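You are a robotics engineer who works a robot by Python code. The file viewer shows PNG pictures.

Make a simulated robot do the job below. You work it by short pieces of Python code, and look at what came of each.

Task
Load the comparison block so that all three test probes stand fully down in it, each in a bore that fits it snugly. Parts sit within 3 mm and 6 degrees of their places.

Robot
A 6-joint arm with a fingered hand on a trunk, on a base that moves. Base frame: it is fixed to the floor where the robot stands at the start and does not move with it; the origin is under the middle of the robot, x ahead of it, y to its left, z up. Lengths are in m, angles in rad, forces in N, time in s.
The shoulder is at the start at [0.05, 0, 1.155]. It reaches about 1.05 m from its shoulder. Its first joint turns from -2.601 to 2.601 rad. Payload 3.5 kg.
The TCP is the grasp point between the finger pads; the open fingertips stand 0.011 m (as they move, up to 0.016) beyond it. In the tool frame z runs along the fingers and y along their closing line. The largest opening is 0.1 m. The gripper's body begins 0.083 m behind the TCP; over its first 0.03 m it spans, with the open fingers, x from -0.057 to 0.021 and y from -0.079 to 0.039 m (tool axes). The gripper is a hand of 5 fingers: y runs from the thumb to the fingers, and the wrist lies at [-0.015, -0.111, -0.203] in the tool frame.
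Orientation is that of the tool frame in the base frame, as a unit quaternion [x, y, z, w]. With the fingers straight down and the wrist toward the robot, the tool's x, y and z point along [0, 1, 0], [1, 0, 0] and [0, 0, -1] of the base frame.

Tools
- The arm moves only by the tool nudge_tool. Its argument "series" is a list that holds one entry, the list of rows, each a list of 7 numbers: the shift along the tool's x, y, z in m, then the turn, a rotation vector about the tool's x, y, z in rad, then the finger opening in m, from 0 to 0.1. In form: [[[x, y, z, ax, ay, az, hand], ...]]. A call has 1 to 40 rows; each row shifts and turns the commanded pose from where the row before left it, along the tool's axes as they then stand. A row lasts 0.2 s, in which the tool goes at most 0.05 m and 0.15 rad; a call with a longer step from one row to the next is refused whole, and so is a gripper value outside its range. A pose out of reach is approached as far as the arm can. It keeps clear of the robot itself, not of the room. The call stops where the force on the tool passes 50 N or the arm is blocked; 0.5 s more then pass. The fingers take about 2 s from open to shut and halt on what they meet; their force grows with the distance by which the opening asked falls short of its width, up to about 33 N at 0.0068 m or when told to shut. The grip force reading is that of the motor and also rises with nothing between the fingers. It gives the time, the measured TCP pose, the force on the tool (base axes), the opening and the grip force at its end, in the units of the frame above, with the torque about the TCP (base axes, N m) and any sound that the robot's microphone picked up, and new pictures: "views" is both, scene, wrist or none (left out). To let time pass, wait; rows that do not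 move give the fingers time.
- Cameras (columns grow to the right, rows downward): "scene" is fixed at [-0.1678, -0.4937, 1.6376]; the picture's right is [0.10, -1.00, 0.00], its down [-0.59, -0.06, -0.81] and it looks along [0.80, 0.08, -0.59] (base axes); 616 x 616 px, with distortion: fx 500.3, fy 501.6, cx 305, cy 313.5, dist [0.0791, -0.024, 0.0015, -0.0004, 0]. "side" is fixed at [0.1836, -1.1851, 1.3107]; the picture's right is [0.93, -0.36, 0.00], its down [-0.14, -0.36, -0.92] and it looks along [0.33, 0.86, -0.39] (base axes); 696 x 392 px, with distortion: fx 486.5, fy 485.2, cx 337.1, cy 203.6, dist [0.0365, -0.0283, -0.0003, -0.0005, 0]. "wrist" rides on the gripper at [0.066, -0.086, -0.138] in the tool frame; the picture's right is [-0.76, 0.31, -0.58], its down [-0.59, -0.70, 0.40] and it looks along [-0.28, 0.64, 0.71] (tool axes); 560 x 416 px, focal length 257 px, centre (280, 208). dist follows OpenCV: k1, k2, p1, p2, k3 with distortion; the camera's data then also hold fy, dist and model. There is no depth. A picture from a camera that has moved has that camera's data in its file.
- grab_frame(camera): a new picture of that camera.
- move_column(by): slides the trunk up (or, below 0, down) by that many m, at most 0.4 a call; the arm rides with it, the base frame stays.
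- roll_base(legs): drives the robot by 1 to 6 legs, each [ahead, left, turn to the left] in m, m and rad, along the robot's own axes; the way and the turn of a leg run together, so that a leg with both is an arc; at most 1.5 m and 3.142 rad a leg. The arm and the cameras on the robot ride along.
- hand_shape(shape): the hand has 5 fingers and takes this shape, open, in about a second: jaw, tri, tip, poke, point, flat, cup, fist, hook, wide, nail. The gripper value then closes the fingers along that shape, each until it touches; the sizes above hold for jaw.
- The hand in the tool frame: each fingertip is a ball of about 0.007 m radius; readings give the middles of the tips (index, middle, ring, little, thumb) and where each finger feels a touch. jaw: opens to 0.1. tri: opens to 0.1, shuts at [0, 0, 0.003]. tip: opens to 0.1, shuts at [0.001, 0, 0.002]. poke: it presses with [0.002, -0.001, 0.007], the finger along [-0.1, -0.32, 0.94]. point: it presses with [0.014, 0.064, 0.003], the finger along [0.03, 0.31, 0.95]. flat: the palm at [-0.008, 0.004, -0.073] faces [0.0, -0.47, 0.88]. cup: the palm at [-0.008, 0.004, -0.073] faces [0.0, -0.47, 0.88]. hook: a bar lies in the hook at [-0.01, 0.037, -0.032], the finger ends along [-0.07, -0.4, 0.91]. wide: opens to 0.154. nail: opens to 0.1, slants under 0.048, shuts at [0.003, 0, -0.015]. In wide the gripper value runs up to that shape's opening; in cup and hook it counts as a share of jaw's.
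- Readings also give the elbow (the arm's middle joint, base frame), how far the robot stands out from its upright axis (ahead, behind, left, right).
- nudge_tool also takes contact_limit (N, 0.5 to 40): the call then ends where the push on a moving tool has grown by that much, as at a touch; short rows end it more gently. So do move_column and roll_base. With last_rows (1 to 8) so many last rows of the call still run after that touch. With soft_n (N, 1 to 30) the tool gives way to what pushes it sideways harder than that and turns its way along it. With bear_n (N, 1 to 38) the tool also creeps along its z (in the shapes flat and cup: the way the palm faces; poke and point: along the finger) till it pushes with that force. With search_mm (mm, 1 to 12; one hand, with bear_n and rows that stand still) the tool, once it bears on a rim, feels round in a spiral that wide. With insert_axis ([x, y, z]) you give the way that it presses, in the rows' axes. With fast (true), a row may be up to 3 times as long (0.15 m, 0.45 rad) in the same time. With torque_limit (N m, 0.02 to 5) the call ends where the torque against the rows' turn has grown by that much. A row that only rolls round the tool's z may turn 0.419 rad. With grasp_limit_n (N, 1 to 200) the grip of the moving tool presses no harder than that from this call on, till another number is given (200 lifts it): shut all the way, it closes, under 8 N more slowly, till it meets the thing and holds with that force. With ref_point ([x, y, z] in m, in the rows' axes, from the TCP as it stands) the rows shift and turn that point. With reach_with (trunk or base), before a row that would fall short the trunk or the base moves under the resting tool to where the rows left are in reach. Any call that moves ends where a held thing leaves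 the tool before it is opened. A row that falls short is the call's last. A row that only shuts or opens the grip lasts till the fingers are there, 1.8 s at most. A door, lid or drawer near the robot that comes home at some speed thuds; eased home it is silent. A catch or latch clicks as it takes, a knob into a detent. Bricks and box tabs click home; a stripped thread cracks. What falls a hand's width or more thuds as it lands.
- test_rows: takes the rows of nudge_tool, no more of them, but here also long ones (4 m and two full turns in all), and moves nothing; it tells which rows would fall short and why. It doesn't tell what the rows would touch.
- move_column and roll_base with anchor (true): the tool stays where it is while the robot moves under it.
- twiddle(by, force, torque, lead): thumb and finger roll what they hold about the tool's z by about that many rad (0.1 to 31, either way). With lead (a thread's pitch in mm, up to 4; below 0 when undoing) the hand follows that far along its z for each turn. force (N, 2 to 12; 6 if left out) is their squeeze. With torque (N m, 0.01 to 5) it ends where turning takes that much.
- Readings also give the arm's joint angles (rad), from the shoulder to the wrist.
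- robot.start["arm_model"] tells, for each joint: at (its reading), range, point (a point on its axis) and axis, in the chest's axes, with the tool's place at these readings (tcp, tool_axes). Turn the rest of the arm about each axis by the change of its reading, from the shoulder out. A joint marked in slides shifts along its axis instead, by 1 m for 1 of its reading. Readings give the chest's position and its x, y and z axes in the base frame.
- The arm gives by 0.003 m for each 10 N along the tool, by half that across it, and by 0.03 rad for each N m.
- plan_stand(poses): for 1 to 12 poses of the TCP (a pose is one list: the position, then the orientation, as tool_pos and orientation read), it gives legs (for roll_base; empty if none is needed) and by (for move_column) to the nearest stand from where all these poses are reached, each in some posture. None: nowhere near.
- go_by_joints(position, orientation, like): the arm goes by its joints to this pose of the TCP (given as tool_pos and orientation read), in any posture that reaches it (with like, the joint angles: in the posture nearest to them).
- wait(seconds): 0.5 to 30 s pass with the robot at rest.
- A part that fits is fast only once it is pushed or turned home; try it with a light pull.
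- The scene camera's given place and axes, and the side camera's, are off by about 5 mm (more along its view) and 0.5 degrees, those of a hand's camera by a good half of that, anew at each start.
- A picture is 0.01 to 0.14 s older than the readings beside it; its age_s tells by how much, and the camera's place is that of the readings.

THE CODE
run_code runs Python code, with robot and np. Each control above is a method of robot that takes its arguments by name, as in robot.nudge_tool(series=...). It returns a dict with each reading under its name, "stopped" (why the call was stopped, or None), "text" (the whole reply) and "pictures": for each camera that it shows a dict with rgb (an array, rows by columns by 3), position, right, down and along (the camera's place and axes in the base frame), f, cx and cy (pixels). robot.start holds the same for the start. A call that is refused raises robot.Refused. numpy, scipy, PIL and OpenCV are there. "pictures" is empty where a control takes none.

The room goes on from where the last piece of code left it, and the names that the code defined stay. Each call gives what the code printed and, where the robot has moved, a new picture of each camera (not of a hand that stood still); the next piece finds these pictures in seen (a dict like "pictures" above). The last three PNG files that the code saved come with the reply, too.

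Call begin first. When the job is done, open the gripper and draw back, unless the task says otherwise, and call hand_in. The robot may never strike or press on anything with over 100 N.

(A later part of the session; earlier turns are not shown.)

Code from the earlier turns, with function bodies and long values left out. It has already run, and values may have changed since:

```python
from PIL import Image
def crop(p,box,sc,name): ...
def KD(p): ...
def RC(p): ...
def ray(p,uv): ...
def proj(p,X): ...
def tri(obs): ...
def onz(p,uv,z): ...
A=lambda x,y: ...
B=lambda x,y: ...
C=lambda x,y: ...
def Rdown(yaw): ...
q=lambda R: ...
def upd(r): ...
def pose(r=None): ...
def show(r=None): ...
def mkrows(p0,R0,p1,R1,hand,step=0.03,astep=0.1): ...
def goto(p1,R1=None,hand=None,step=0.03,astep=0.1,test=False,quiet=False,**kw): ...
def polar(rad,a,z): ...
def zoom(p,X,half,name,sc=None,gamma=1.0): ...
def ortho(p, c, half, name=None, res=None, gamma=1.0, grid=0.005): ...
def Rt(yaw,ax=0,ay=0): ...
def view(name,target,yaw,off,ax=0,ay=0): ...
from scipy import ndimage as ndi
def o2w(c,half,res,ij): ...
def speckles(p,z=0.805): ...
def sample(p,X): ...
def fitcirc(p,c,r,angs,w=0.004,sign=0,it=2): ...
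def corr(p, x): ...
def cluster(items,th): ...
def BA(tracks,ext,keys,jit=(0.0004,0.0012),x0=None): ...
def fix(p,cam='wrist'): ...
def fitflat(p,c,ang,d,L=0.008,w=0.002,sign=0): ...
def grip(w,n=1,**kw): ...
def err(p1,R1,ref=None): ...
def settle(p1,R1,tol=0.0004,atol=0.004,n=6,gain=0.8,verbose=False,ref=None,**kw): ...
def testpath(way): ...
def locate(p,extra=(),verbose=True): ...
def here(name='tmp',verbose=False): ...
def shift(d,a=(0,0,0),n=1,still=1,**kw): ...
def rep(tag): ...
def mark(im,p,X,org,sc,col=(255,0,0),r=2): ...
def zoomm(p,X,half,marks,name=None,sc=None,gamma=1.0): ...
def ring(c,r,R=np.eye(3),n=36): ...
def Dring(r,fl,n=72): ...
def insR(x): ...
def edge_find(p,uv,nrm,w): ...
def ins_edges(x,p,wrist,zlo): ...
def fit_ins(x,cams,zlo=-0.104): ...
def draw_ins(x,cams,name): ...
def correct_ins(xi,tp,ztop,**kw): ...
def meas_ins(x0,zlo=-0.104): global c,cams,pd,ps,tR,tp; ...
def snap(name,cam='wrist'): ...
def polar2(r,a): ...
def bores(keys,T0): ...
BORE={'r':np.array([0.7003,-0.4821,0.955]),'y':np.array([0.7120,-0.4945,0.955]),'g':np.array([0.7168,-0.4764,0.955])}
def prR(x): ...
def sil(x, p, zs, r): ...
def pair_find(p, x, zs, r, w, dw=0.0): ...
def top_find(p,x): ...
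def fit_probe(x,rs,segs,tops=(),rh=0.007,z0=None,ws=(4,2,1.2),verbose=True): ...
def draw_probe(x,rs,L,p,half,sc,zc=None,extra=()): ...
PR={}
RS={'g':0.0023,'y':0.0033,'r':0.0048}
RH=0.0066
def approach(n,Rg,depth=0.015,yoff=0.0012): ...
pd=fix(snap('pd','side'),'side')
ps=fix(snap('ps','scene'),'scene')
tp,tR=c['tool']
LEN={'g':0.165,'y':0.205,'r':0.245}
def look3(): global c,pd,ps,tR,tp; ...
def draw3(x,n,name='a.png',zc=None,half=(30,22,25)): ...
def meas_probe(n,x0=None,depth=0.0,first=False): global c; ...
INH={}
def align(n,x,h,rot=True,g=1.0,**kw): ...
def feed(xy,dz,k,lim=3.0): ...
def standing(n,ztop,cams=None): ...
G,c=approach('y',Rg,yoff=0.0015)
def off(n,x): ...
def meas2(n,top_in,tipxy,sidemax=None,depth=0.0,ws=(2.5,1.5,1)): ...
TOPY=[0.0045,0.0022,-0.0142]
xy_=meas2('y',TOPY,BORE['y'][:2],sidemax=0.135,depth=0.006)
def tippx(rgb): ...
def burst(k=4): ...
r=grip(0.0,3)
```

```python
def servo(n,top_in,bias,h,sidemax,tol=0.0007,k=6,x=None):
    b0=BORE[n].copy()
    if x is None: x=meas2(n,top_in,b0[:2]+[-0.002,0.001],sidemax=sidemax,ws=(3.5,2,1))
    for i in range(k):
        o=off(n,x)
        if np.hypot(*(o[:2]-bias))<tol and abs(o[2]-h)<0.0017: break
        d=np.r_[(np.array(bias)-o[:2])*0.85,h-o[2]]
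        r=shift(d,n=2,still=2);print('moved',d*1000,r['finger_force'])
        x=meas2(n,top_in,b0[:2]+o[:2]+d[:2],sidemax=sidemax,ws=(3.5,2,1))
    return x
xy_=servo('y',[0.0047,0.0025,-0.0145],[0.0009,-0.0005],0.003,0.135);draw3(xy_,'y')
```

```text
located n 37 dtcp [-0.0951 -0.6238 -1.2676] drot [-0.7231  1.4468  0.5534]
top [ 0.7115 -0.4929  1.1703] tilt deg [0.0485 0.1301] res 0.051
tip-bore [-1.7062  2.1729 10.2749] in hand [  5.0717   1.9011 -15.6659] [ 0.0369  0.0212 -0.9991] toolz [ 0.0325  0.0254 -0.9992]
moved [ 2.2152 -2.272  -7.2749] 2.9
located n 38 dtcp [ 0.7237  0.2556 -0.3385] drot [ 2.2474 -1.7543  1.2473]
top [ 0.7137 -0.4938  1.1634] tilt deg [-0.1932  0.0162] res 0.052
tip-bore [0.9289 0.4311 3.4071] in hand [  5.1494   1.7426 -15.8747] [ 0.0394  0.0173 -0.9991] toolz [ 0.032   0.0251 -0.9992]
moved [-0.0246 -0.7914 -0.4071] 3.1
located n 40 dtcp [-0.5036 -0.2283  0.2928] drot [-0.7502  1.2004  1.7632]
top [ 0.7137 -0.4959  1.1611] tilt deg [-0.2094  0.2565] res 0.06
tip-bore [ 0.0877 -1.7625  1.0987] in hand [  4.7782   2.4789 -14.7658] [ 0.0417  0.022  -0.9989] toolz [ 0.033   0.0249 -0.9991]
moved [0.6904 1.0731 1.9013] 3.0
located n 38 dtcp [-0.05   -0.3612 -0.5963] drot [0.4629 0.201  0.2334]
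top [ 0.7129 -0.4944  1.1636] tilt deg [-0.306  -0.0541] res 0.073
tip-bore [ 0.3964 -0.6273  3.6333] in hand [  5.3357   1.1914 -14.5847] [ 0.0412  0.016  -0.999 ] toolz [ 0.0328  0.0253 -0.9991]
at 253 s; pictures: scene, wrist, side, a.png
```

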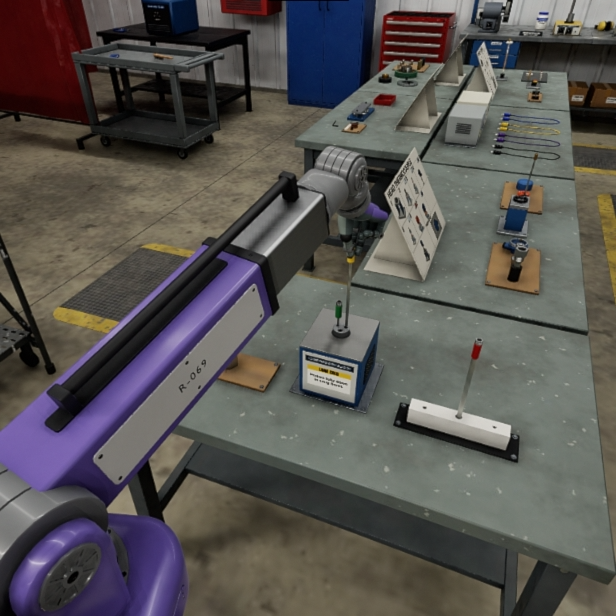

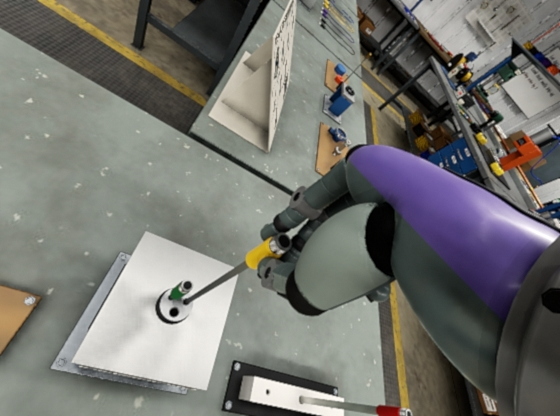

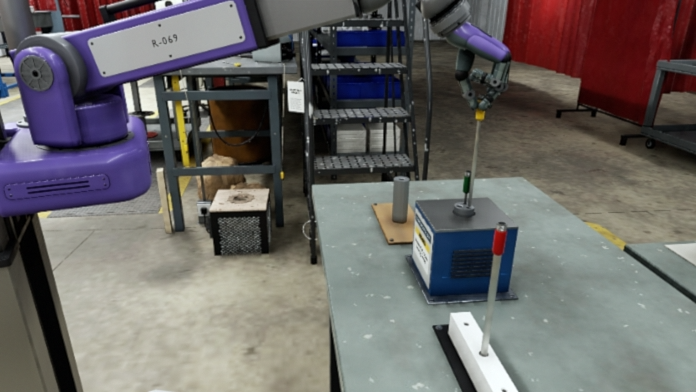

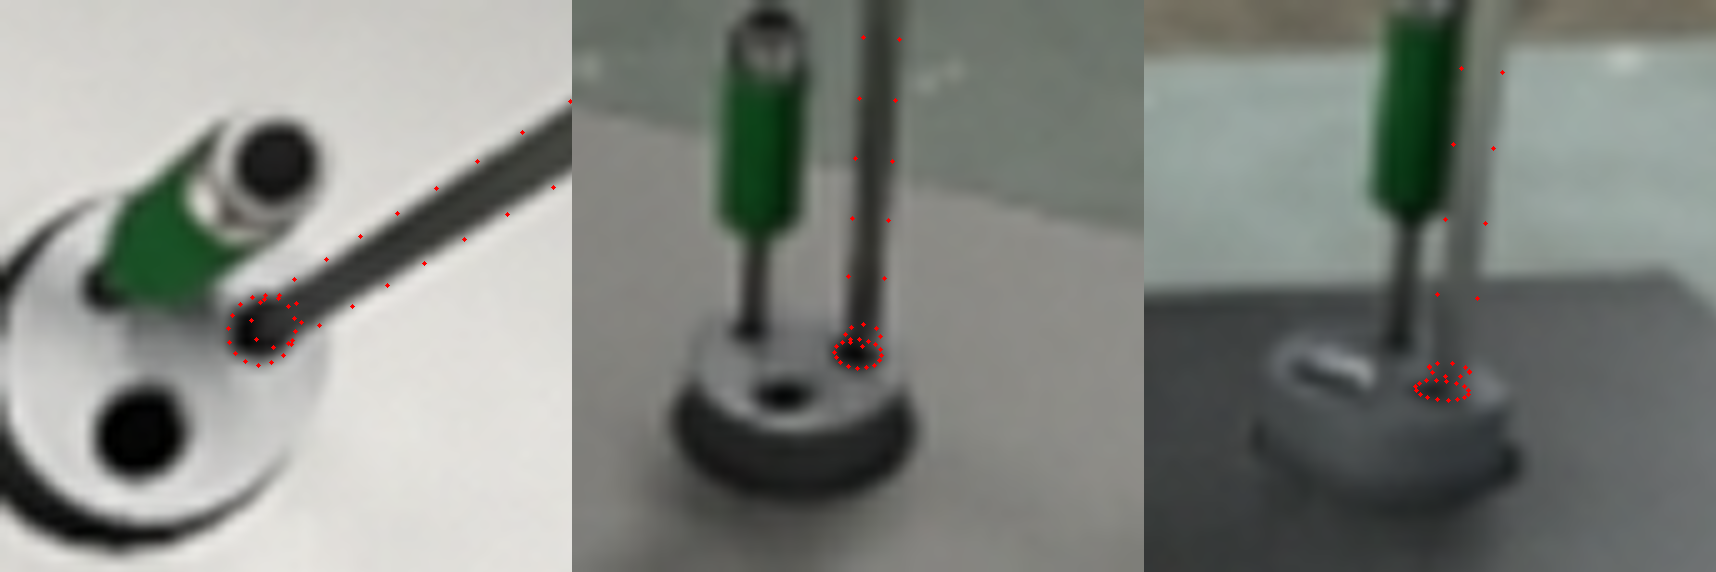

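```python
r=shift([0,0,-0.006],n=3,still=3);show();print(r.get('mean force'))
xy_=meas2('y',[0.005,0.002,-0.015],BORE['y'][:2],sidemax=0.135,depth=0.004,ws=(3.5,2,1));draw3(xy_,'y')
```

```text
t 254.7 pos [ 0.7091 -0.4965  1.1434] z [ 0.0333  0.0259 -0.9991] yaw -25.03 F [0.0, 0.0, -0.9] T [-0.01, 0.0, -0.01] w 0.0056 ff 3.0 stop None
[-0.17, -0.19, -0.31]
located n 36 dtcp [ 0.4952 -0.5531 -1.0477] drot [0.4251 0.0057 0.6704]
top [ 0.7142 -0.4962  1.1571] tilt deg [0.3674 0.3878] res 0.051
tip-bore [ 0.1278  0.0244 -2.8777] in hand [  4.3712   2.9961 -14.2228] [ 0.0336  0.0279 -0.999 ] toolz [ 0.0327  0.0251 -0.9992]
at 255 s; pictures: scene, wrist, side, a.png
```

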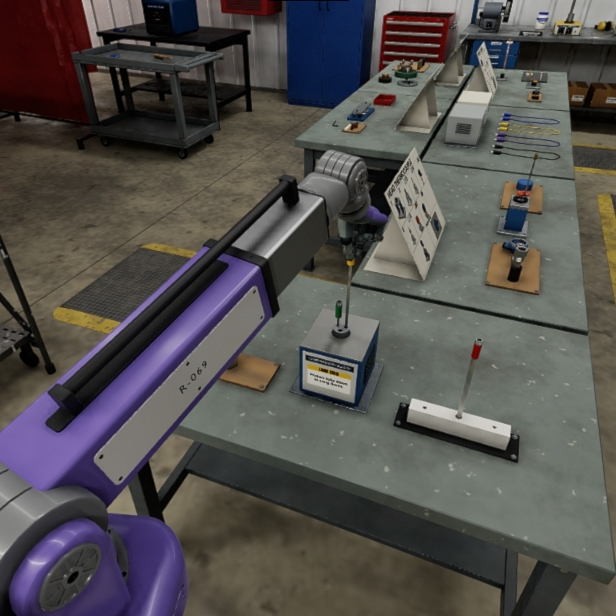

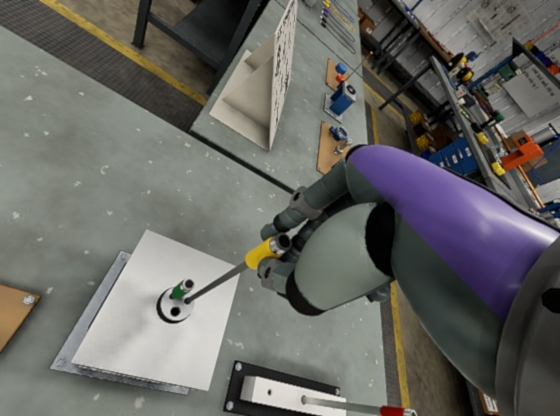

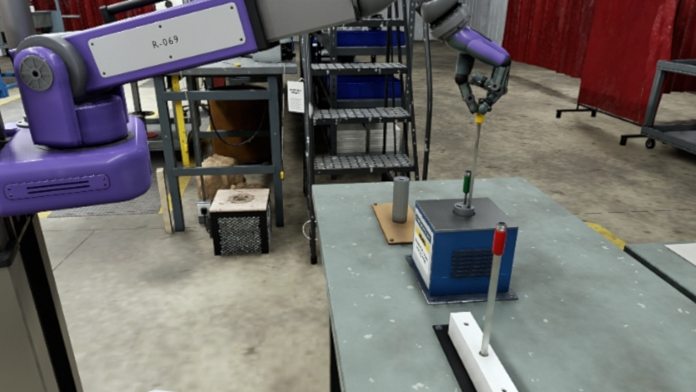

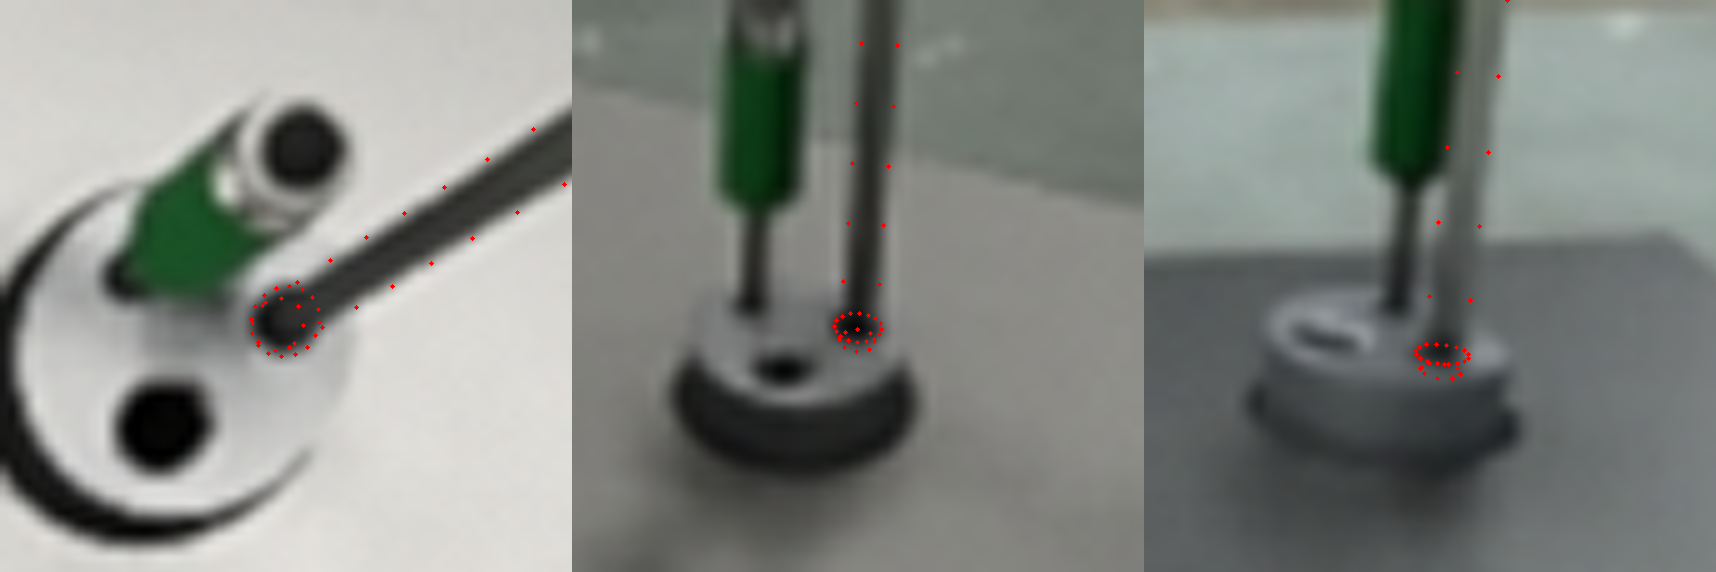

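```python
xy=pose()[0][:2]+[-0.0015,0.0013]
r=feed(xy,0.012,1)
if not r['stopped']: r=feed(xy,0.02,4)
if not r['stopped']: r=feed(xy,0.01,2,lim=2.5)
look3();x_=np.r_[tp+tR@INH['y'][0],0,0];print(x_);draw3(x_,'y',zc=0.04,half=(50,37,37))
```

```text
t 256.3 pos [ 0.7085 -0.4954  1.1313] z [ 0.0333  0.0259 -0.9991] yaw -25.03 F [0.0, 0.0, -1.0] T [-0.02, 0.02, -0.01] w 0.0056 ff 2.7 stop None
    [-0.23, -0.19, -0.65] [[0.0063, 0.0096, 0.004], [-0.0025, 0.0041, 0.0026], None, None, [0.0019, -0.0038, 0.0028]]
t 258.7 pos [ 0.7077 -0.4974  1.1106] z [ 0.0333  0.0259 -0.9991] yaw -25.03 F [-0.3, 1.0, 0.0] T [-0.02, -0.02, -0.01] w 0.0056 ff 3.0 stop None
    [0.06, -0.16, -0.34] [[0.007, 0.0109, 0.0038], None, None, None, [0.0023, -0.003, 0.0033]]
t 261.1 pos [ 0.7085 -0.4963  1.0917] z [ 0.0333  0.0259 -0.9991] yaw -25.03 F [0.4, 0.5, -0.4] T [0.04, 0.03, -0.04] w 0.0052 ff 3.1 stop None
    [-0.01, 0.01, -0.19] [[0.0077, 0.0098, 0.004], None, None, None, [0.0023, -0.0031, 0.0031]]
t 263.5 pos [ 0.7089 -0.495   1.0682] z [ 0.0333  0.0259 -0.9991] yaw -25.03 F [0.2, 0.6, 0.2] T [0.0, -0.01, 0.02] w 0.0052 ff 3.1 stop None
    [-0.19, 0.13, -0.27] [[0.0063, 0.0098, 0.0039], [-0.0035, 0.0042, 0.0018], None, None, [0.0022, -0.0023, 0.0036]]
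t 265.9 pos [ 0.7073 -0.4952  1.0503] z [ 0.0333  0.0259 -0.9991] yaw -25.03 F [0.1, 1.0, -0.4] T [-0.01, 0.02, 0.0] w 0.0052 ff 3.5 stop None
    [0.01, -0.38, -0.56] [[0.006, 0.0101, 0.0044], [-0.0033, 0.0034, 0.002], None, None, [0.0017, -0.0027, 0.0027]]
t 267.4 pos [ 0.7069 -0.496   1.0436] z [ 0.0333  0.0259 -0.9991] yaw -25.03 F [0.9, -0.4, 0.0] T [-0.02, -0.02, 0.04] w 0.0052 ff 3.6 stop stopped in row 5: the force on the tool changed by as much as was asked; the commanded pose now lies on the row's line, as far along as the tool got
    None [[0.0071, 0.01, 0.0038], [-0.0026, 0.004, 0.0019], None, None, [0.002, -0.0027, 0.0031]]
located n 35 dtcp [-0.1699 -0.48    0.0652] drot [-0.1818  0.2275  0.5348]
[ 0.7131 -0.4938  1.0592  0.      0.    ]
at 267 s; pictures: scene, wrist, side, a.png
```

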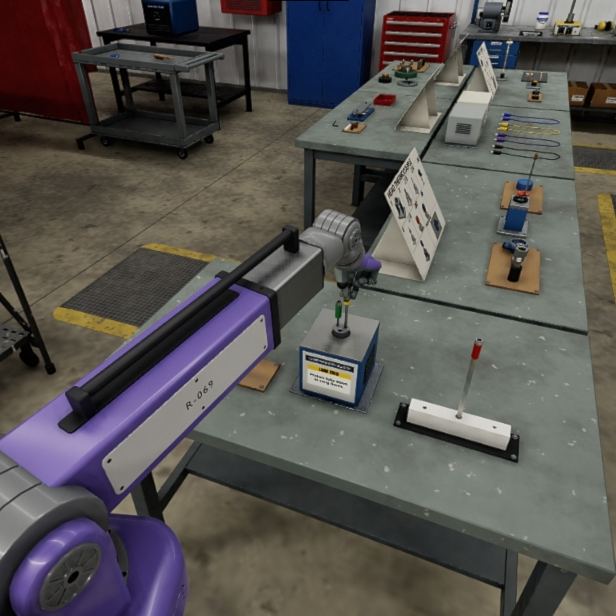

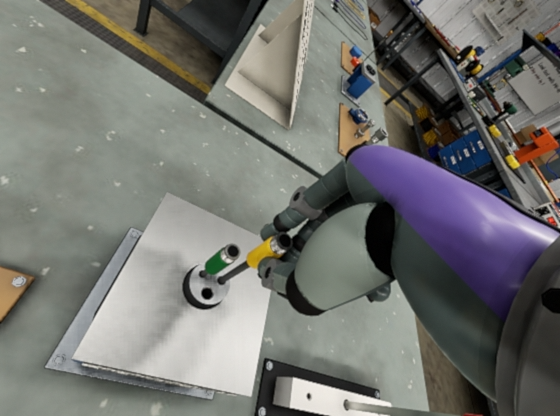

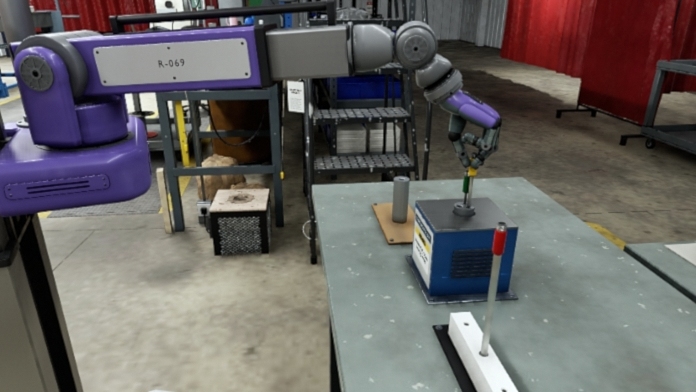

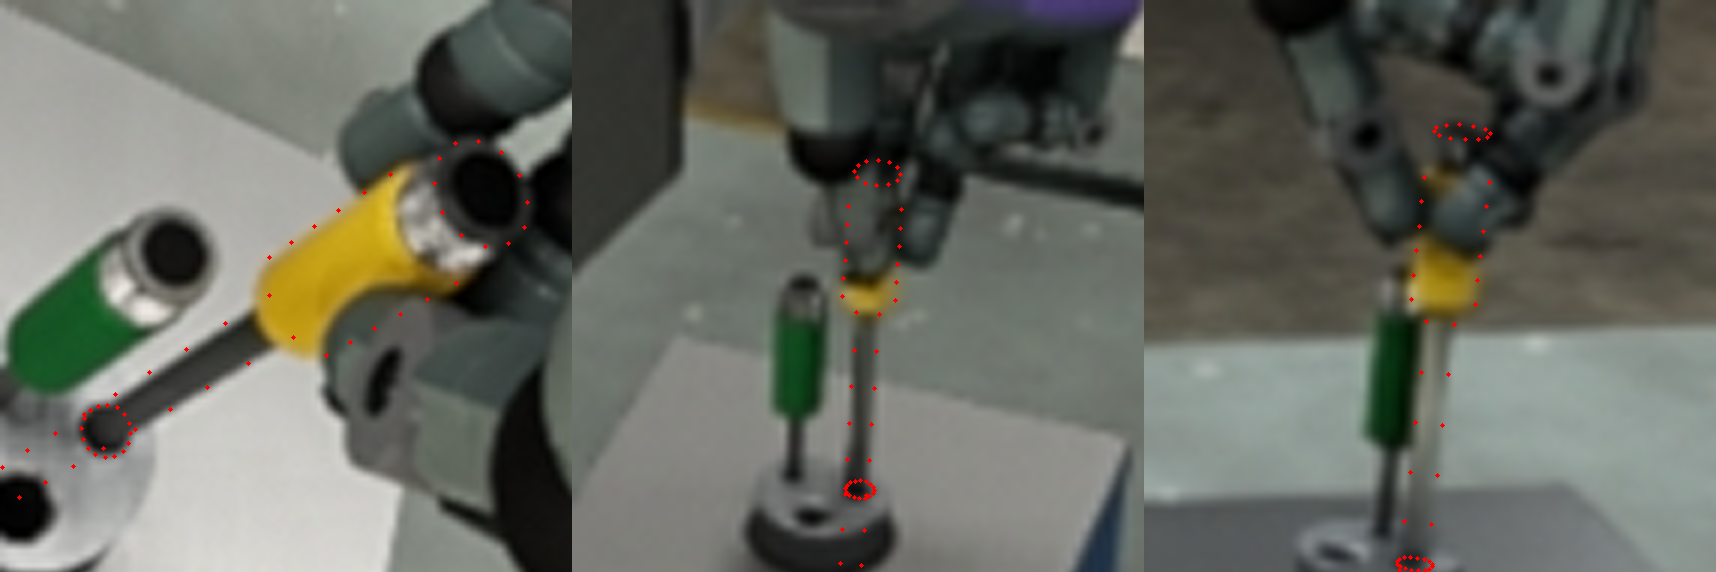

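```python
r=grip(0.035,3);print(r['gripper_width'],r.get('touch'),r.get('mean force'))
r=shift([0,0,0.05],n=5,contact_limit=3);show()
goto([0.70,-0.525,1.12],Rt(-25));upd(robot.wait(seconds=0.5))
look3();xy_=standing('y',1.06);standing('g',1.02);draw3(xy_,'y',zc=0.05,half=(60,37,37))
goto([0.64,-0.64,1.13],Rt(-35))
r=upd(robot.hand_shape(shape='tip'));print(r['fingertips'])
for w in (0.035,0.013): r=grip(w,2);print(r['gripper_width'],r['fingertips'])
```

```text
0.0367 None [-0.07, -0.23, -0.28]
t 271.9 pos [ 0.7095 -0.4948  1.0947] z [ 0.0333  0.0259 -0.9991] yaw -25.03 F [-0.4, -0.1, -0.1] T [-0.02, 0.0, -0.02] w 0.0373 ff 0.1 stop None
t 272.7 pos [ 0.7007 -0.5261  1.1204] z [ 0.0038 -0.0023 -1.    ] yaw -25.0 F [-0.8, -0.1, -0.1] T [0.01, 0.01, -0.02] w 0.0373 ff 0.0 stop None
located n 33 dtcp [0.2459 0.2297 0.1788] drot [ 0.7906 -0.7619  2.187 ]
top [ 0.7124 -0.4948  1.0612] tilt deg [0.0292 0.6719] res 0.054
y depth 0.09883277242985078
top [ 0.7163 -0.4765  1.0219] tilt deg [-0.0877  1.8185] res 0.033
g depth 0.0981490195276441
t 274.7 pos [ 0.6383 -0.6393  1.1304] z [-0.0028  0.0053 -1.    ] yaw -34.72 F [-0.1, -0.3, 0.5] T [0.03, 0.03, -0.02] w 0.0373 ff 0.0 stop None
[[0.0009, 0.0552, 0.0002], [-0.0086, -0.0119, -0.0294], [-0.0231, -0.0177, -0.0406], [-0.0332, -0.0158, -0.0488], [0.0002, -0.0577, 0.0035]]
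0.0334 [[-0.0001, 0.0236, 0.0041], [-0.0089, -0.0115, -0.0321], [-0.0231, -0.0177, -0.0406], [-0.0334, -0.015, -0.0478], [-0.0008, -0.0264, 0.0027]]
0.0132 [[0.001, 0.0144, 0.0022], [-0.0093, -0.0106, -0.0323], [-0.0231, -0.0177, -0.0406], [-0.0329, -0.016, -0.0488], [0.0, -0.014, 0.0027]]
at 280 s; pictures: scene, wrist, side, a.png
```

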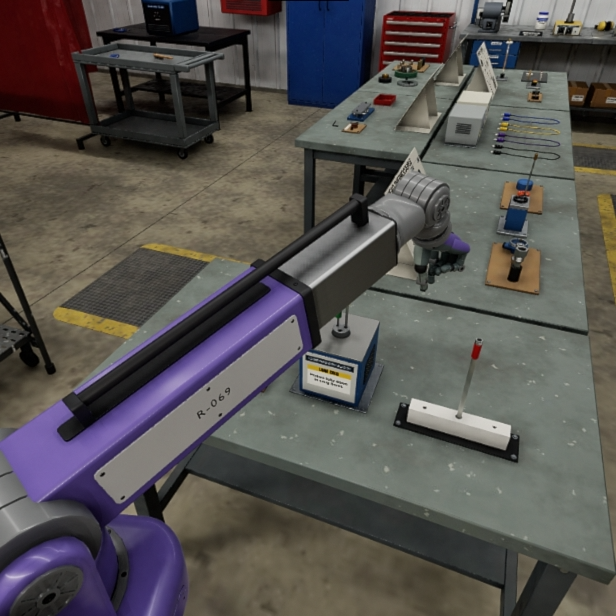

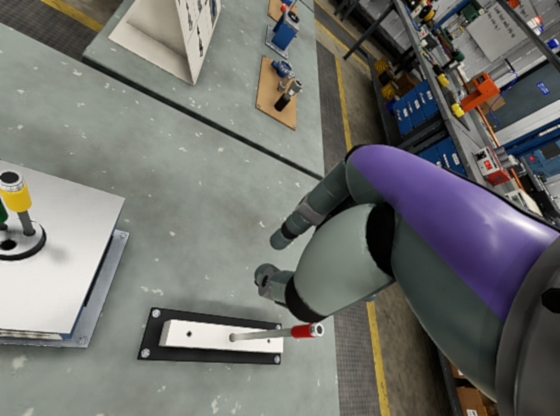

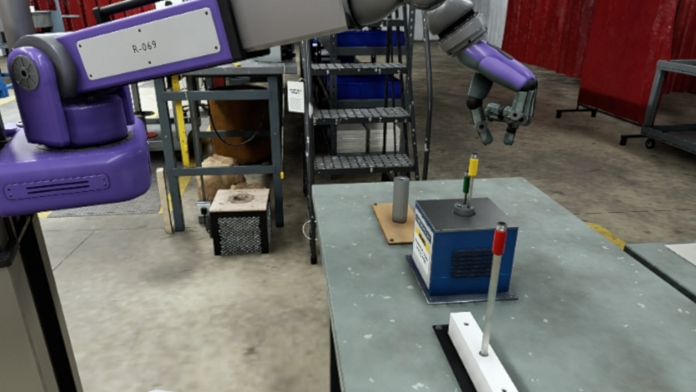

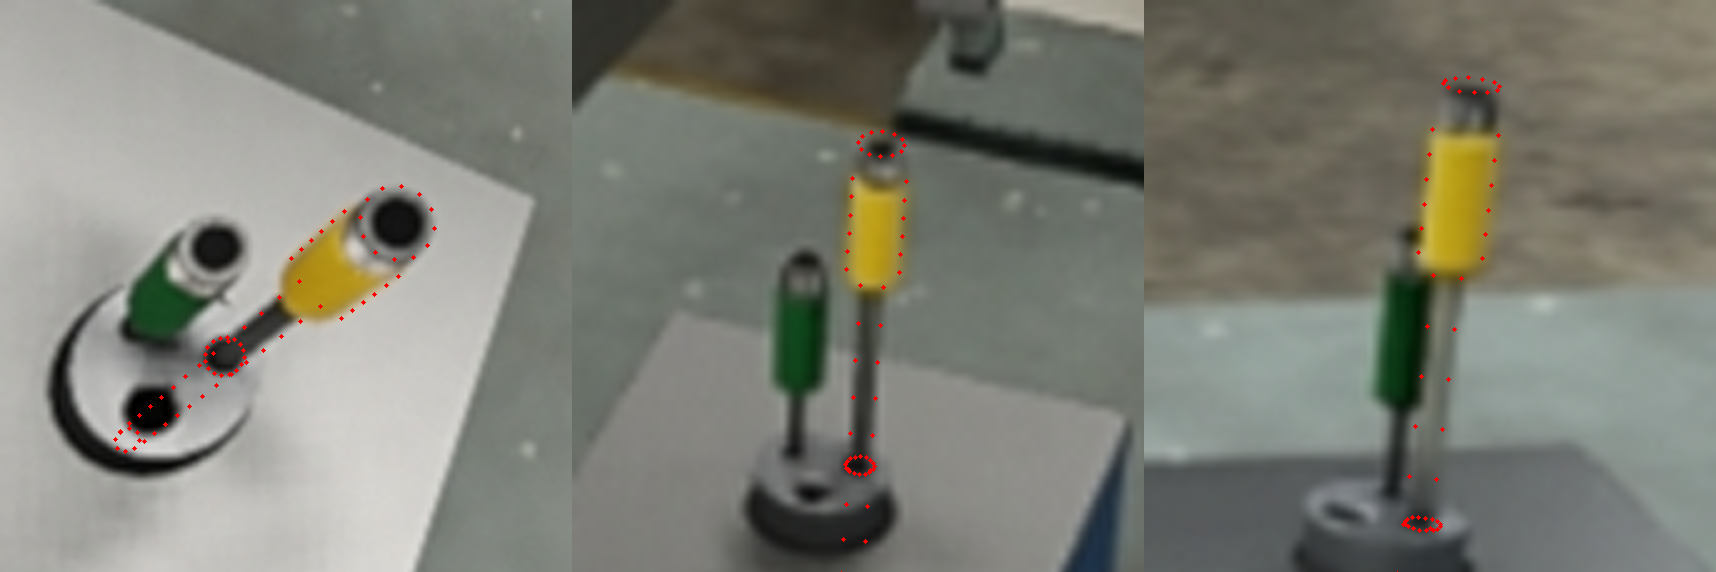

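```python
grip(0.035,2)
Rg=Rt(-35)
goto([0.579,-0.739,1.115],Rg,step=0.02);upd(robot.wait(seconds=0.5))
look3()
x0=PR['r'];PR['r']=fit_probe(x0,RS['r'],[(ps,None,(0.07,0.19)),(pd,(0.014,0.036),(0.05,0.19)),(c,(0.02,0.036),(0.08,0.19))],tops=[(c,top_find(c,x0)[0])],rh=RH,ws=(2,1));print(x0)
PR['r'][2]=1.051
G,c=approach('r',Rg,yoff=0.0)
for i in range(3):
    d=G-c['tool'][0]
    if np.hypot(*d[:2])<0.0009: break
    shift(d*0.8,still=2);c=here();print('left',(G-c['tool'][0])*1000)
look3()
Image.fromarray(np.hstack([draw_probe(PR['r'],RS['r'],0.205,p,h,600//(2*h),zc=0.02) for p,h in ((c,50),(ps,50),(pd,60))])).save('a.png')
```

```text
t 287.3 pos [ 0.5799 -0.7381  1.1147] z [-0.0026 -0.0036 -1.    ] yaw -35.08 F [0.0, -0.2, 0.9] T [-0.02, 0.01, 0.03] w 0.0292 ff 0.1 stop None
located n 19 dtcp [-0.8424  0.3466  0.2891] drot [ 0.0416  0.5336 -0.4212]
top [ 0.579  -0.7388  1.0514] tilt deg [-0.0258 -0.167 ] res 0.102
[ 0.5791 -0.7391  1.0513  0.0019 -0.0038]
t 289.8 pos [ 0.5777 -0.7396  1.0756] z [-0.0026 -0.0036 -1.    ] yaw -35.08 F [-0.6, 0.3, -1.1] T [0.04, 0.01, -0.04] w 0.0292 ff 0.0 stop None
located n 19 dtcp [-0.0249  0.1852  0.5962] drot [ 0.3745 -0.8671  0.061 ]
to go [  0.2261   0.5615 -40.957 ]
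t 292.0 pos [ 0.5786 -0.7394  1.0355] z [ 0.0054 -0.0017 -1.    ] yaw -35.08 F [0.2, 0.3, -0.1] T [0.04, 0.0, 0.02] w 0.0292 ff 0.0 stop None
located n 17 dtcp [-0.6409  0.5273  0.1497] drot [ 0.1458  0.0325 -1.3195]
left [-0.229   1.0016 -0.2541]
left [-0.4867 -0.6265  0.2258]
located n 17 dtcp [-0.0445  1.1966  0.843 ] drot [ 1.4326 -0.4508 -1.1129]
at 293 s; pictures: scene, wrist, side, a.png
```

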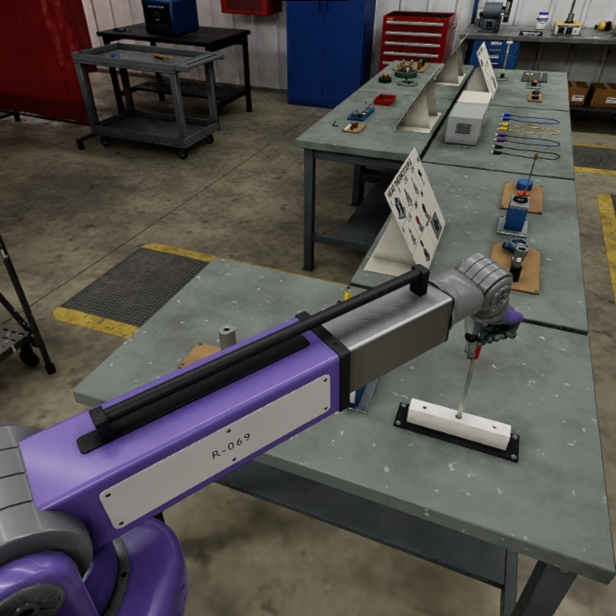

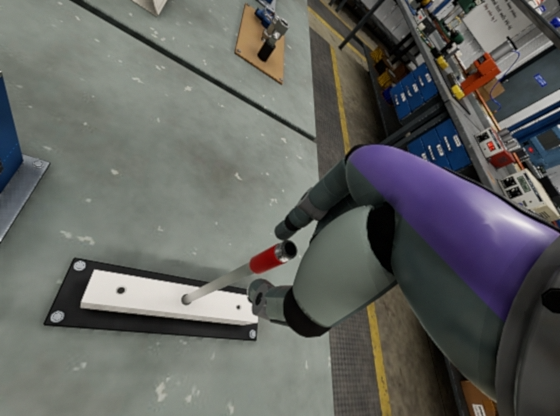

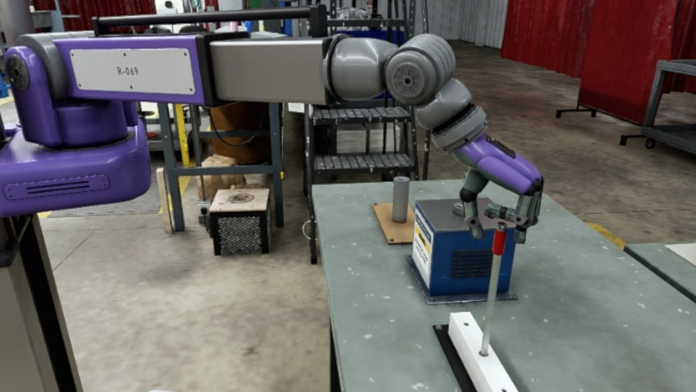

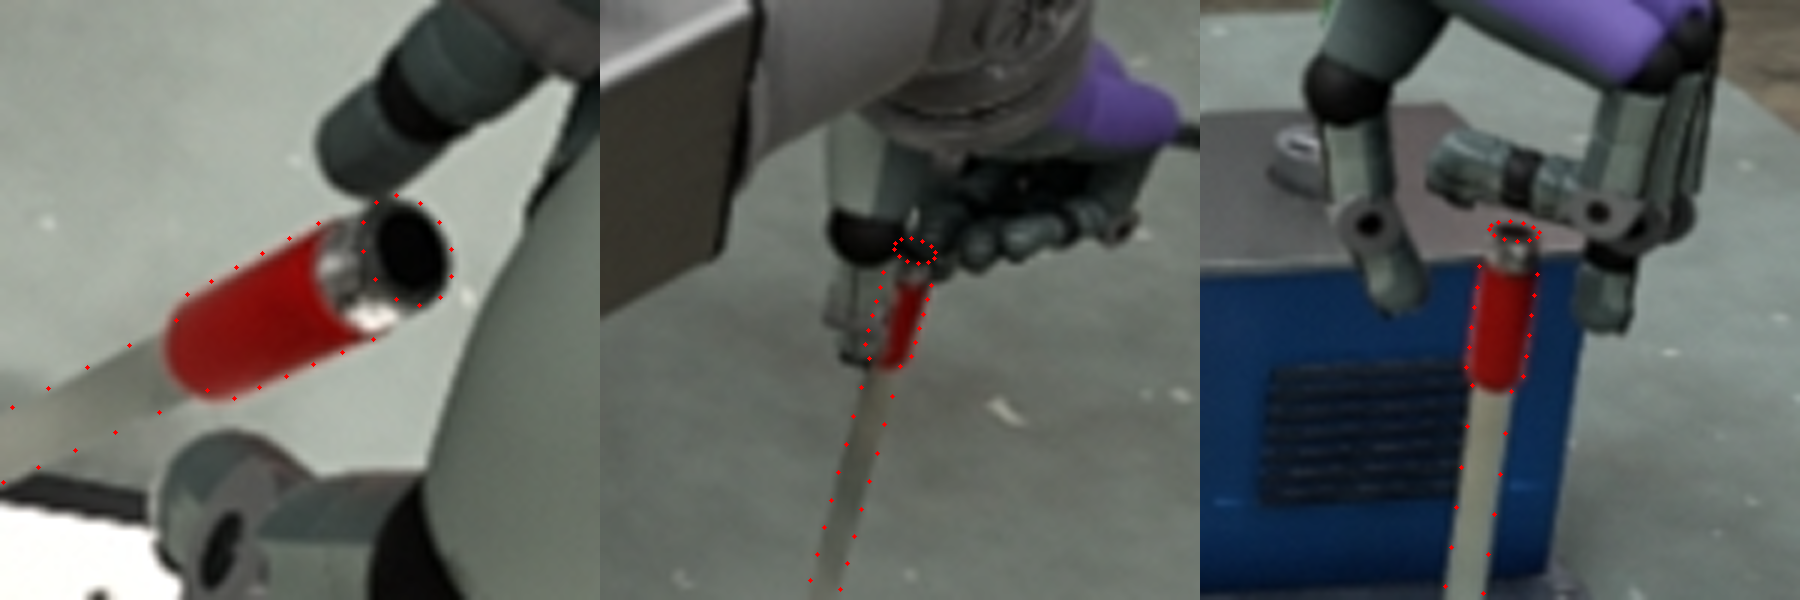

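```python
for i in range(3):
    e=tR.T@(G-tp)-[0.0005,0,0];print('in tool err',e*1000)
    if abs(e[0])<0.0006: break
    shift(tR@np.array([e[0]*0.9,0,0]),still=2);c=here();tp,tR=c['tool']
r=grip(0.022,2)
r=grip(0.0,2,grasp_limit_n=5);print(r['gripper_width'],r['finger_force'],r['fingertips'],r.get('touch'))
r=grip(0.0,4,grasp_limit_n=11);print(r['gripper_width'],r['finger_force'],r['fingertips'],r.get('touch'))
r=shift([0,0,0.012],n=4,still=3);print(r['gripper_width'],r['finger_force'],r['fingertips'],r.get('touch'),r.get('mean force'))
for i in range(4):
    r=grip(0.0,5);print(r['gripper_width'],r['finger_force'],r['fingertips'][0],r['fingertips'][4],r.get('touch'),r.get('mean force'))
look3();x0=np.r_[tp+tR@np.array([0.0,0.0,-0.015]),0,0]
Image.fromarray(np.hstack([draw_probe(x0,RS['r'],0.205,p,h,600//(2*h),zc=0.02) for p,h in ((c,50),(ps,50),(pd,60))])).save('a.png')
```

```text
in tool err [-1.411   0.3277  0.0838]
in tool err [0.5822 0.3931 0.1603]
0.0161 0.1 [[-0.0003, 0.0236, 0.0035], [-0.0089, -0.011, -0.032], [-0.0245, -0.0163, -0.041], [-0.0326, -0.0151, -0.0485], [0.0001, -0.0084, 0.0039]] None
0.0135 9.6 [[0.0012, 0.016, 0.0031], [-0.0092, -0.0123, -0.0359], [-0.023, -0.019, -0.0491], [-0.0307, -0.0183, -0.0578], [0.0009, -0.0062, 0.0031]] [[0.0023, 0.0123, 0.0027], None, None, None, [0.0033, -0.0011, 0.0023]]
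0.0105 10.6 [[0.0006, 0.0165, 0.0039], [-0.0074, -0.0142, -0.0464], [-0.0226, -0.0185, -0.0557], [-0.0317, -0.0175, -0.0628], [0.0012, -0.0051, 0.0027]] [[0.0015, 0.0133, 0.0036], None, None, None, [0.003, -0.0007, 0.0028]] [-0.09, 0.03, -1.24]
0.0105 10.8 [0.0006, 0.0165, 0.0039] [0.0012, -0.0051, 0.0027] [[0.0017, 0.0134, 0.003], None, None, None, [0.0023, -0.0003, 0.003]] [-0.35, 0.04, -0.91]
0.0106 11.2 [0.0006, 0.0165, 0.0039] [0.0012, -0.0051, 0.0027] [[0.0029, 0.0129, 0.0028], None, None, None, [0.003, 0.001, 0.0029]] [-0.04, 0.16, -0.87]
0.0106 10.7 [0.0006, 0.0165, 0.0039] [0.0012, -0.0051, 0.0027] [[0.0034, 0.0138, 0.0034], None, None, None, [0.0026, 0.0003, 0.0028]] [0.2, 0.19, -0.92]
0.0 10.9 [0.0014, 0.0081, 0.0022] [0.0013, -0.0017, 0.0012] None [-1.0, -0.75, -0.39]
located n 17 dtcp [0.1265 1.1116 1.0507] drot [ 0.6644 -0.54    0.3097]
at 304 s; pictures: scene, wrist, side, a.png
```

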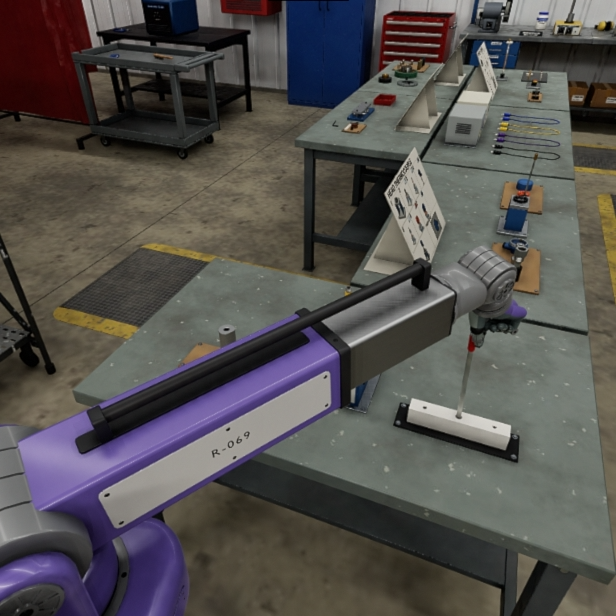

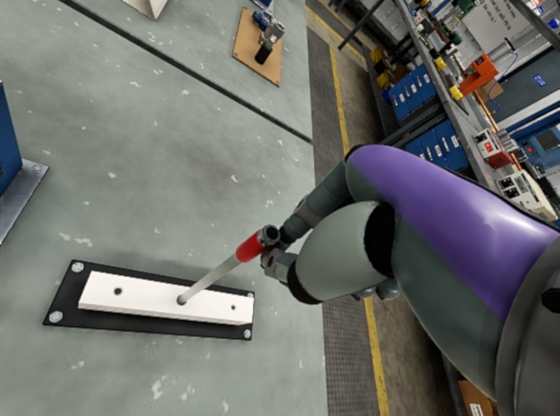

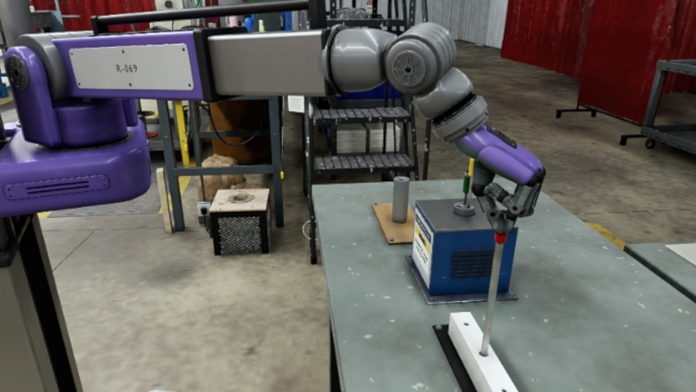

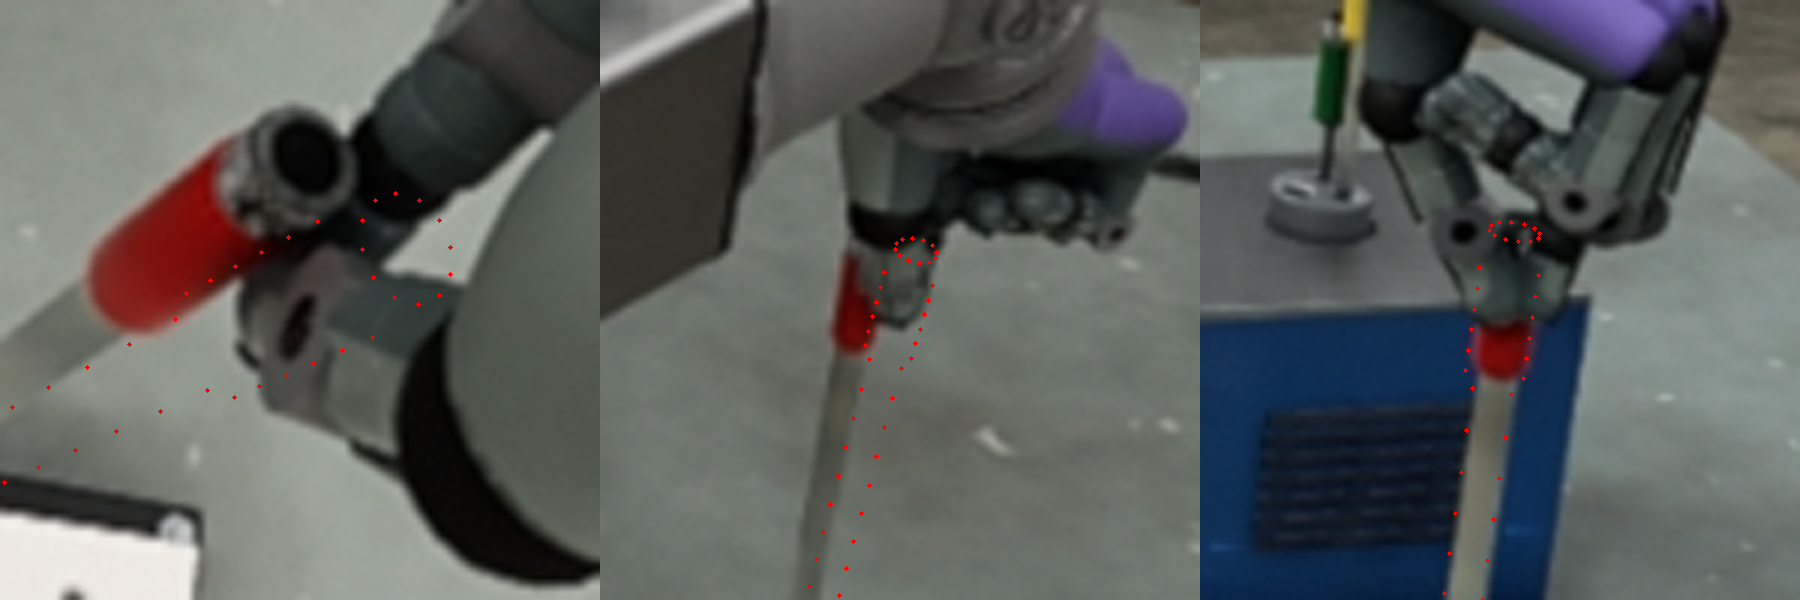

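```python
print(r['text'])
r=grip(0.04,3);print(r.get('mean force'),[l for l in r['text'].split('\n') if 'sound' in l or 'heard' in l])
r=shift([0,0,0.065],n=7,contact_limit=3);show()
upd(robot.wait(seconds=0.6));look3()
Image.fromarray(np.hstack([draw_probe(PR['r'],RS['r'],0.205,p,h,600//(2*h)) for p,h in ((c,75),(ps,60),(pd,100))])).save('a.png')
```

```text
clock: 304.2
tool_pos: [0.5764, -0.7389, 1.0471]
orientation: [0.887, 0.461, 0.002, 0.002]
ft_force: [-1.9, -0.5, -0.4]
mean force: [-1.0, -0.75, -0.39]
torque: [-0.02, -0.01, -0.01]
gripper_width: 0.0
finger_force: 10.9
shape: tip
fingertips: [[0.0014, 0.0081, 0.0022], [-0.0083, -0.0146, -0.0479], [-0.0226, -0.0185, -0.0557], [-0.0317, -0.0175, -0.0628], [0.0013, -0.0017, 0.0012]]
joint angles: [0.88, 1.644, 0.0, 0.159, 0.19, -1.018, -0.312]
elbow: [0.4121, -0.6086, 1.2425]
joints allow a turn about the tool's z of: [2.269, -1.047]
trunk travel left (down, up): [-0.699, 0.011]
robot x, y, heading: [0.0193, -0.1989, 0.001]
stands out: [0.599, 0.318, 0.31, 0.607]
chest position: [0.0208, -0.1992, 1.2026]
chest axes: [[1.0, 0.0017, -0.0002], [-0.0017, 1.0, 0.0007], [0.0002, -0.0007, 1.0]]
[-0.17, -0.02, -0.01] []
t 312.9 pos [ 0.5777 -0.7385  1.1118] z [ 0.0054 -0.0017 -1.    ] yaw -35.08 F [-0.1, -0.3, 0.4] T [0.0, -0.01, 0.04] w 0.0331 ff 0.1 stop None
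located n 19 dtcp [ 0.4004  0.8501 -0.0026] drot [ 0.8317 -0.2233 -1.0585]
at 316 s; pictures: scene, wrist, side, a.png
```

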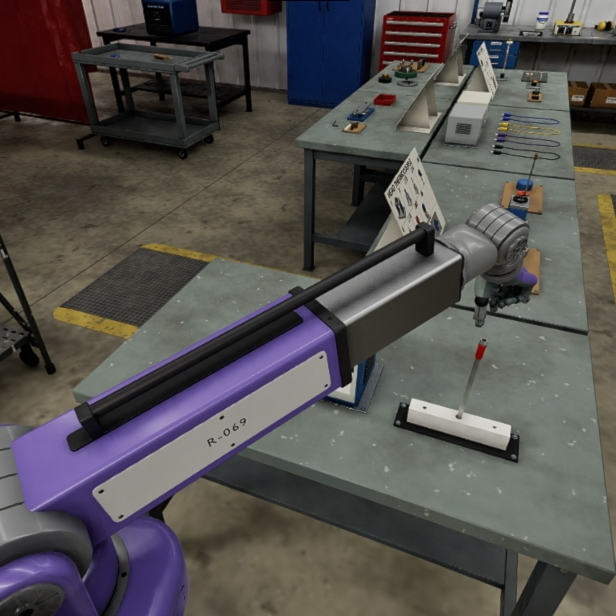

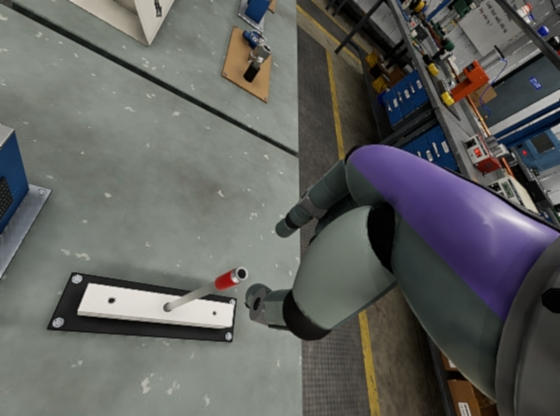

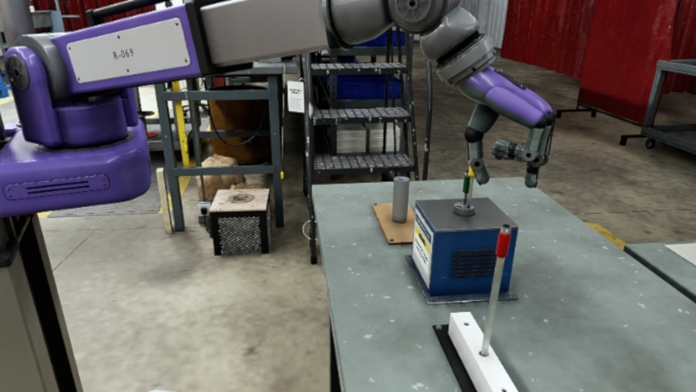

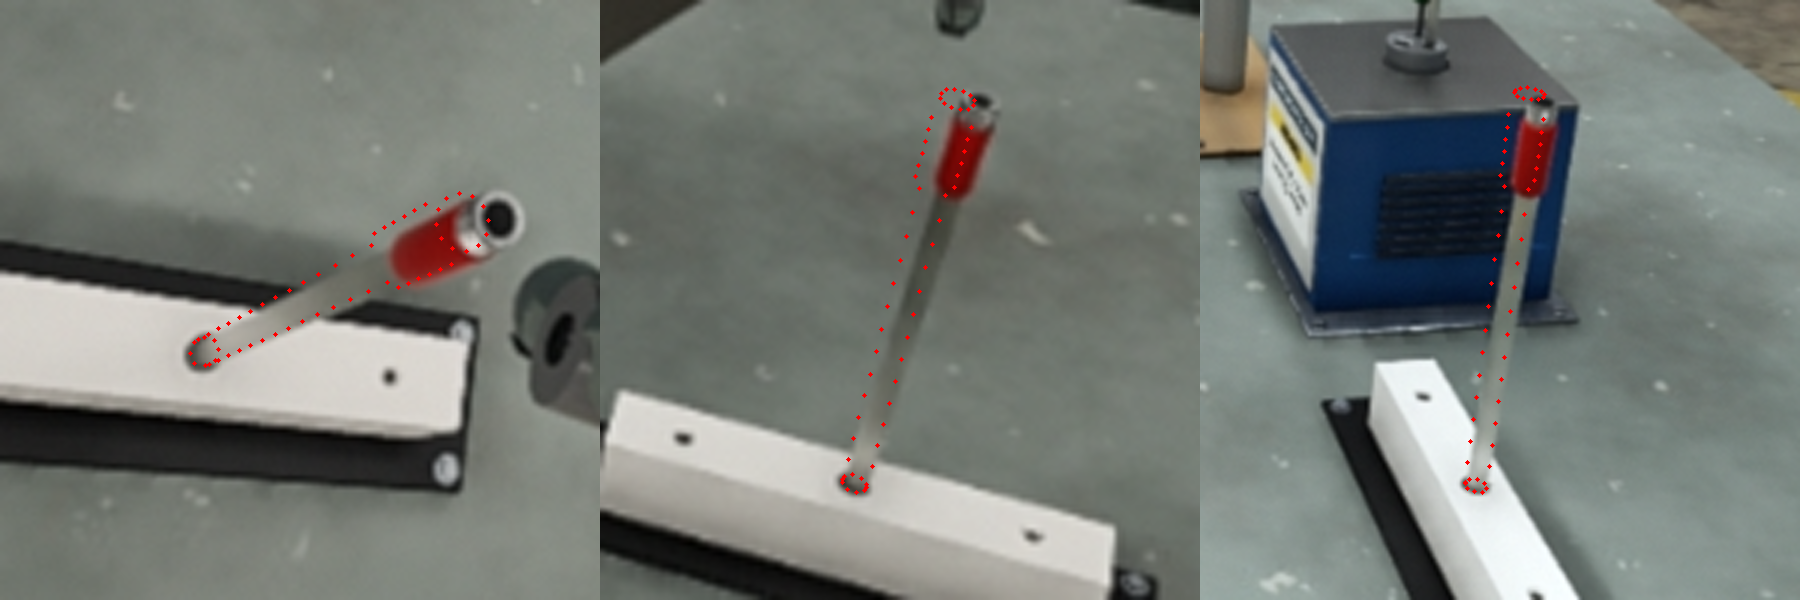

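```python
x0=np.r_[0.5805,-0.7485,1.051,np.radians(2.5),np.radians(0.3)]
sg=[(ps,(0.014,0.036),(0.055,0.19)),(pd,(0.014,0.036),(0.05,0.19)),(c,(0.02,0.036),(0.08,0.19))]
x0=fit_probe(x0,RS['r'],sg,rh=RH,ws=(3,2,1))
PR['r']=fit_probe(x0,RS['r'],sg,tops=[(c,top_find(c,x0)[0])],rh=RH,ws=(2,1))
r=upd(robot.hand_shape(shape='tri'));r=grip(0.035,3,grasp_limit_n=16);print(r['gripper_width'],r['fingertips'])
Rg=prR(PR['r'])@Rt(-35)
G,c=approach('r',Rg,yoff=0.0015)
tp,tR=c['tool']
for i in range(3):
    e=tR.T@(G-tp)+[0.0005,0,0];print('in tool err',e*1000)
    if np.hypot(*e[:2])<0.0009: break
    shift(tR@(e*0.85),still=2);c=here();tp,tR=c['tool']
look3()
Image.fromarray(np.hstack([draw_probe(PR['r'],RS['r'],0.205,p,h,600//(2*h),zc=0.02) for p,h in ((c,50),(ps,50),(pd,60))])).save('a.png')
```

```text
top [ 0.579 -0.747  1.051] tilt deg [ 2.0417 -0.1012] res 0.153
top [ 0.579  -0.7471  1.0517] tilt deg [ 2.0567 -0.115 ] res 0.156
0.0343 [[0.0095, 0.0238, 0.0038], [-0.0085, 0.0231, 0.0043], [-0.0241, -0.0166, -0.0411], [-0.0328, -0.0145, -0.0487], [-0.0008, -0.026, 0.0023]]
t 322.7 pos [ 0.5792 -0.7463  1.0774] z [ 0.0012  0.0367 -0.9993] yaw -35.06 F [-0.6, -0.7, 0.1] T [-0.02, 0.03, -0.02] w 0.0345 ff 0.1 stop None
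located n 18 dtcp [ 0.3051  0.149  -0.0045] drot [-0.1317  0.2052  0.2884]
to go [ -1.5633   1.127  -41.0493]
t 324.9 pos [ 0.5752 -0.7454  1.0355] z [-0.0006  0.0358 -0.9994] yaw -35.06 F [0.6, 0.1, 0.7] T [-0.02, -0.01, -0.02] w 0.0345 ff 0.1 stop None
located n 16 dtcp [-0.5407  0.6497  0.1475] drot [ 1.253  -0.5239 -1.6063]
left [1.4639 1.3652 0.2044]
in tool err [ 2.4637  0.4108 -0.1538]
in tool err [-0.4802  0.5971 -0.9858]
located n 17 dtcp [-0.6628  0.2625  0.9502] drot [ 1.1784 -0.971  -1.9792]
at 326 s; pictures: scene, wrist, side, a.png
```

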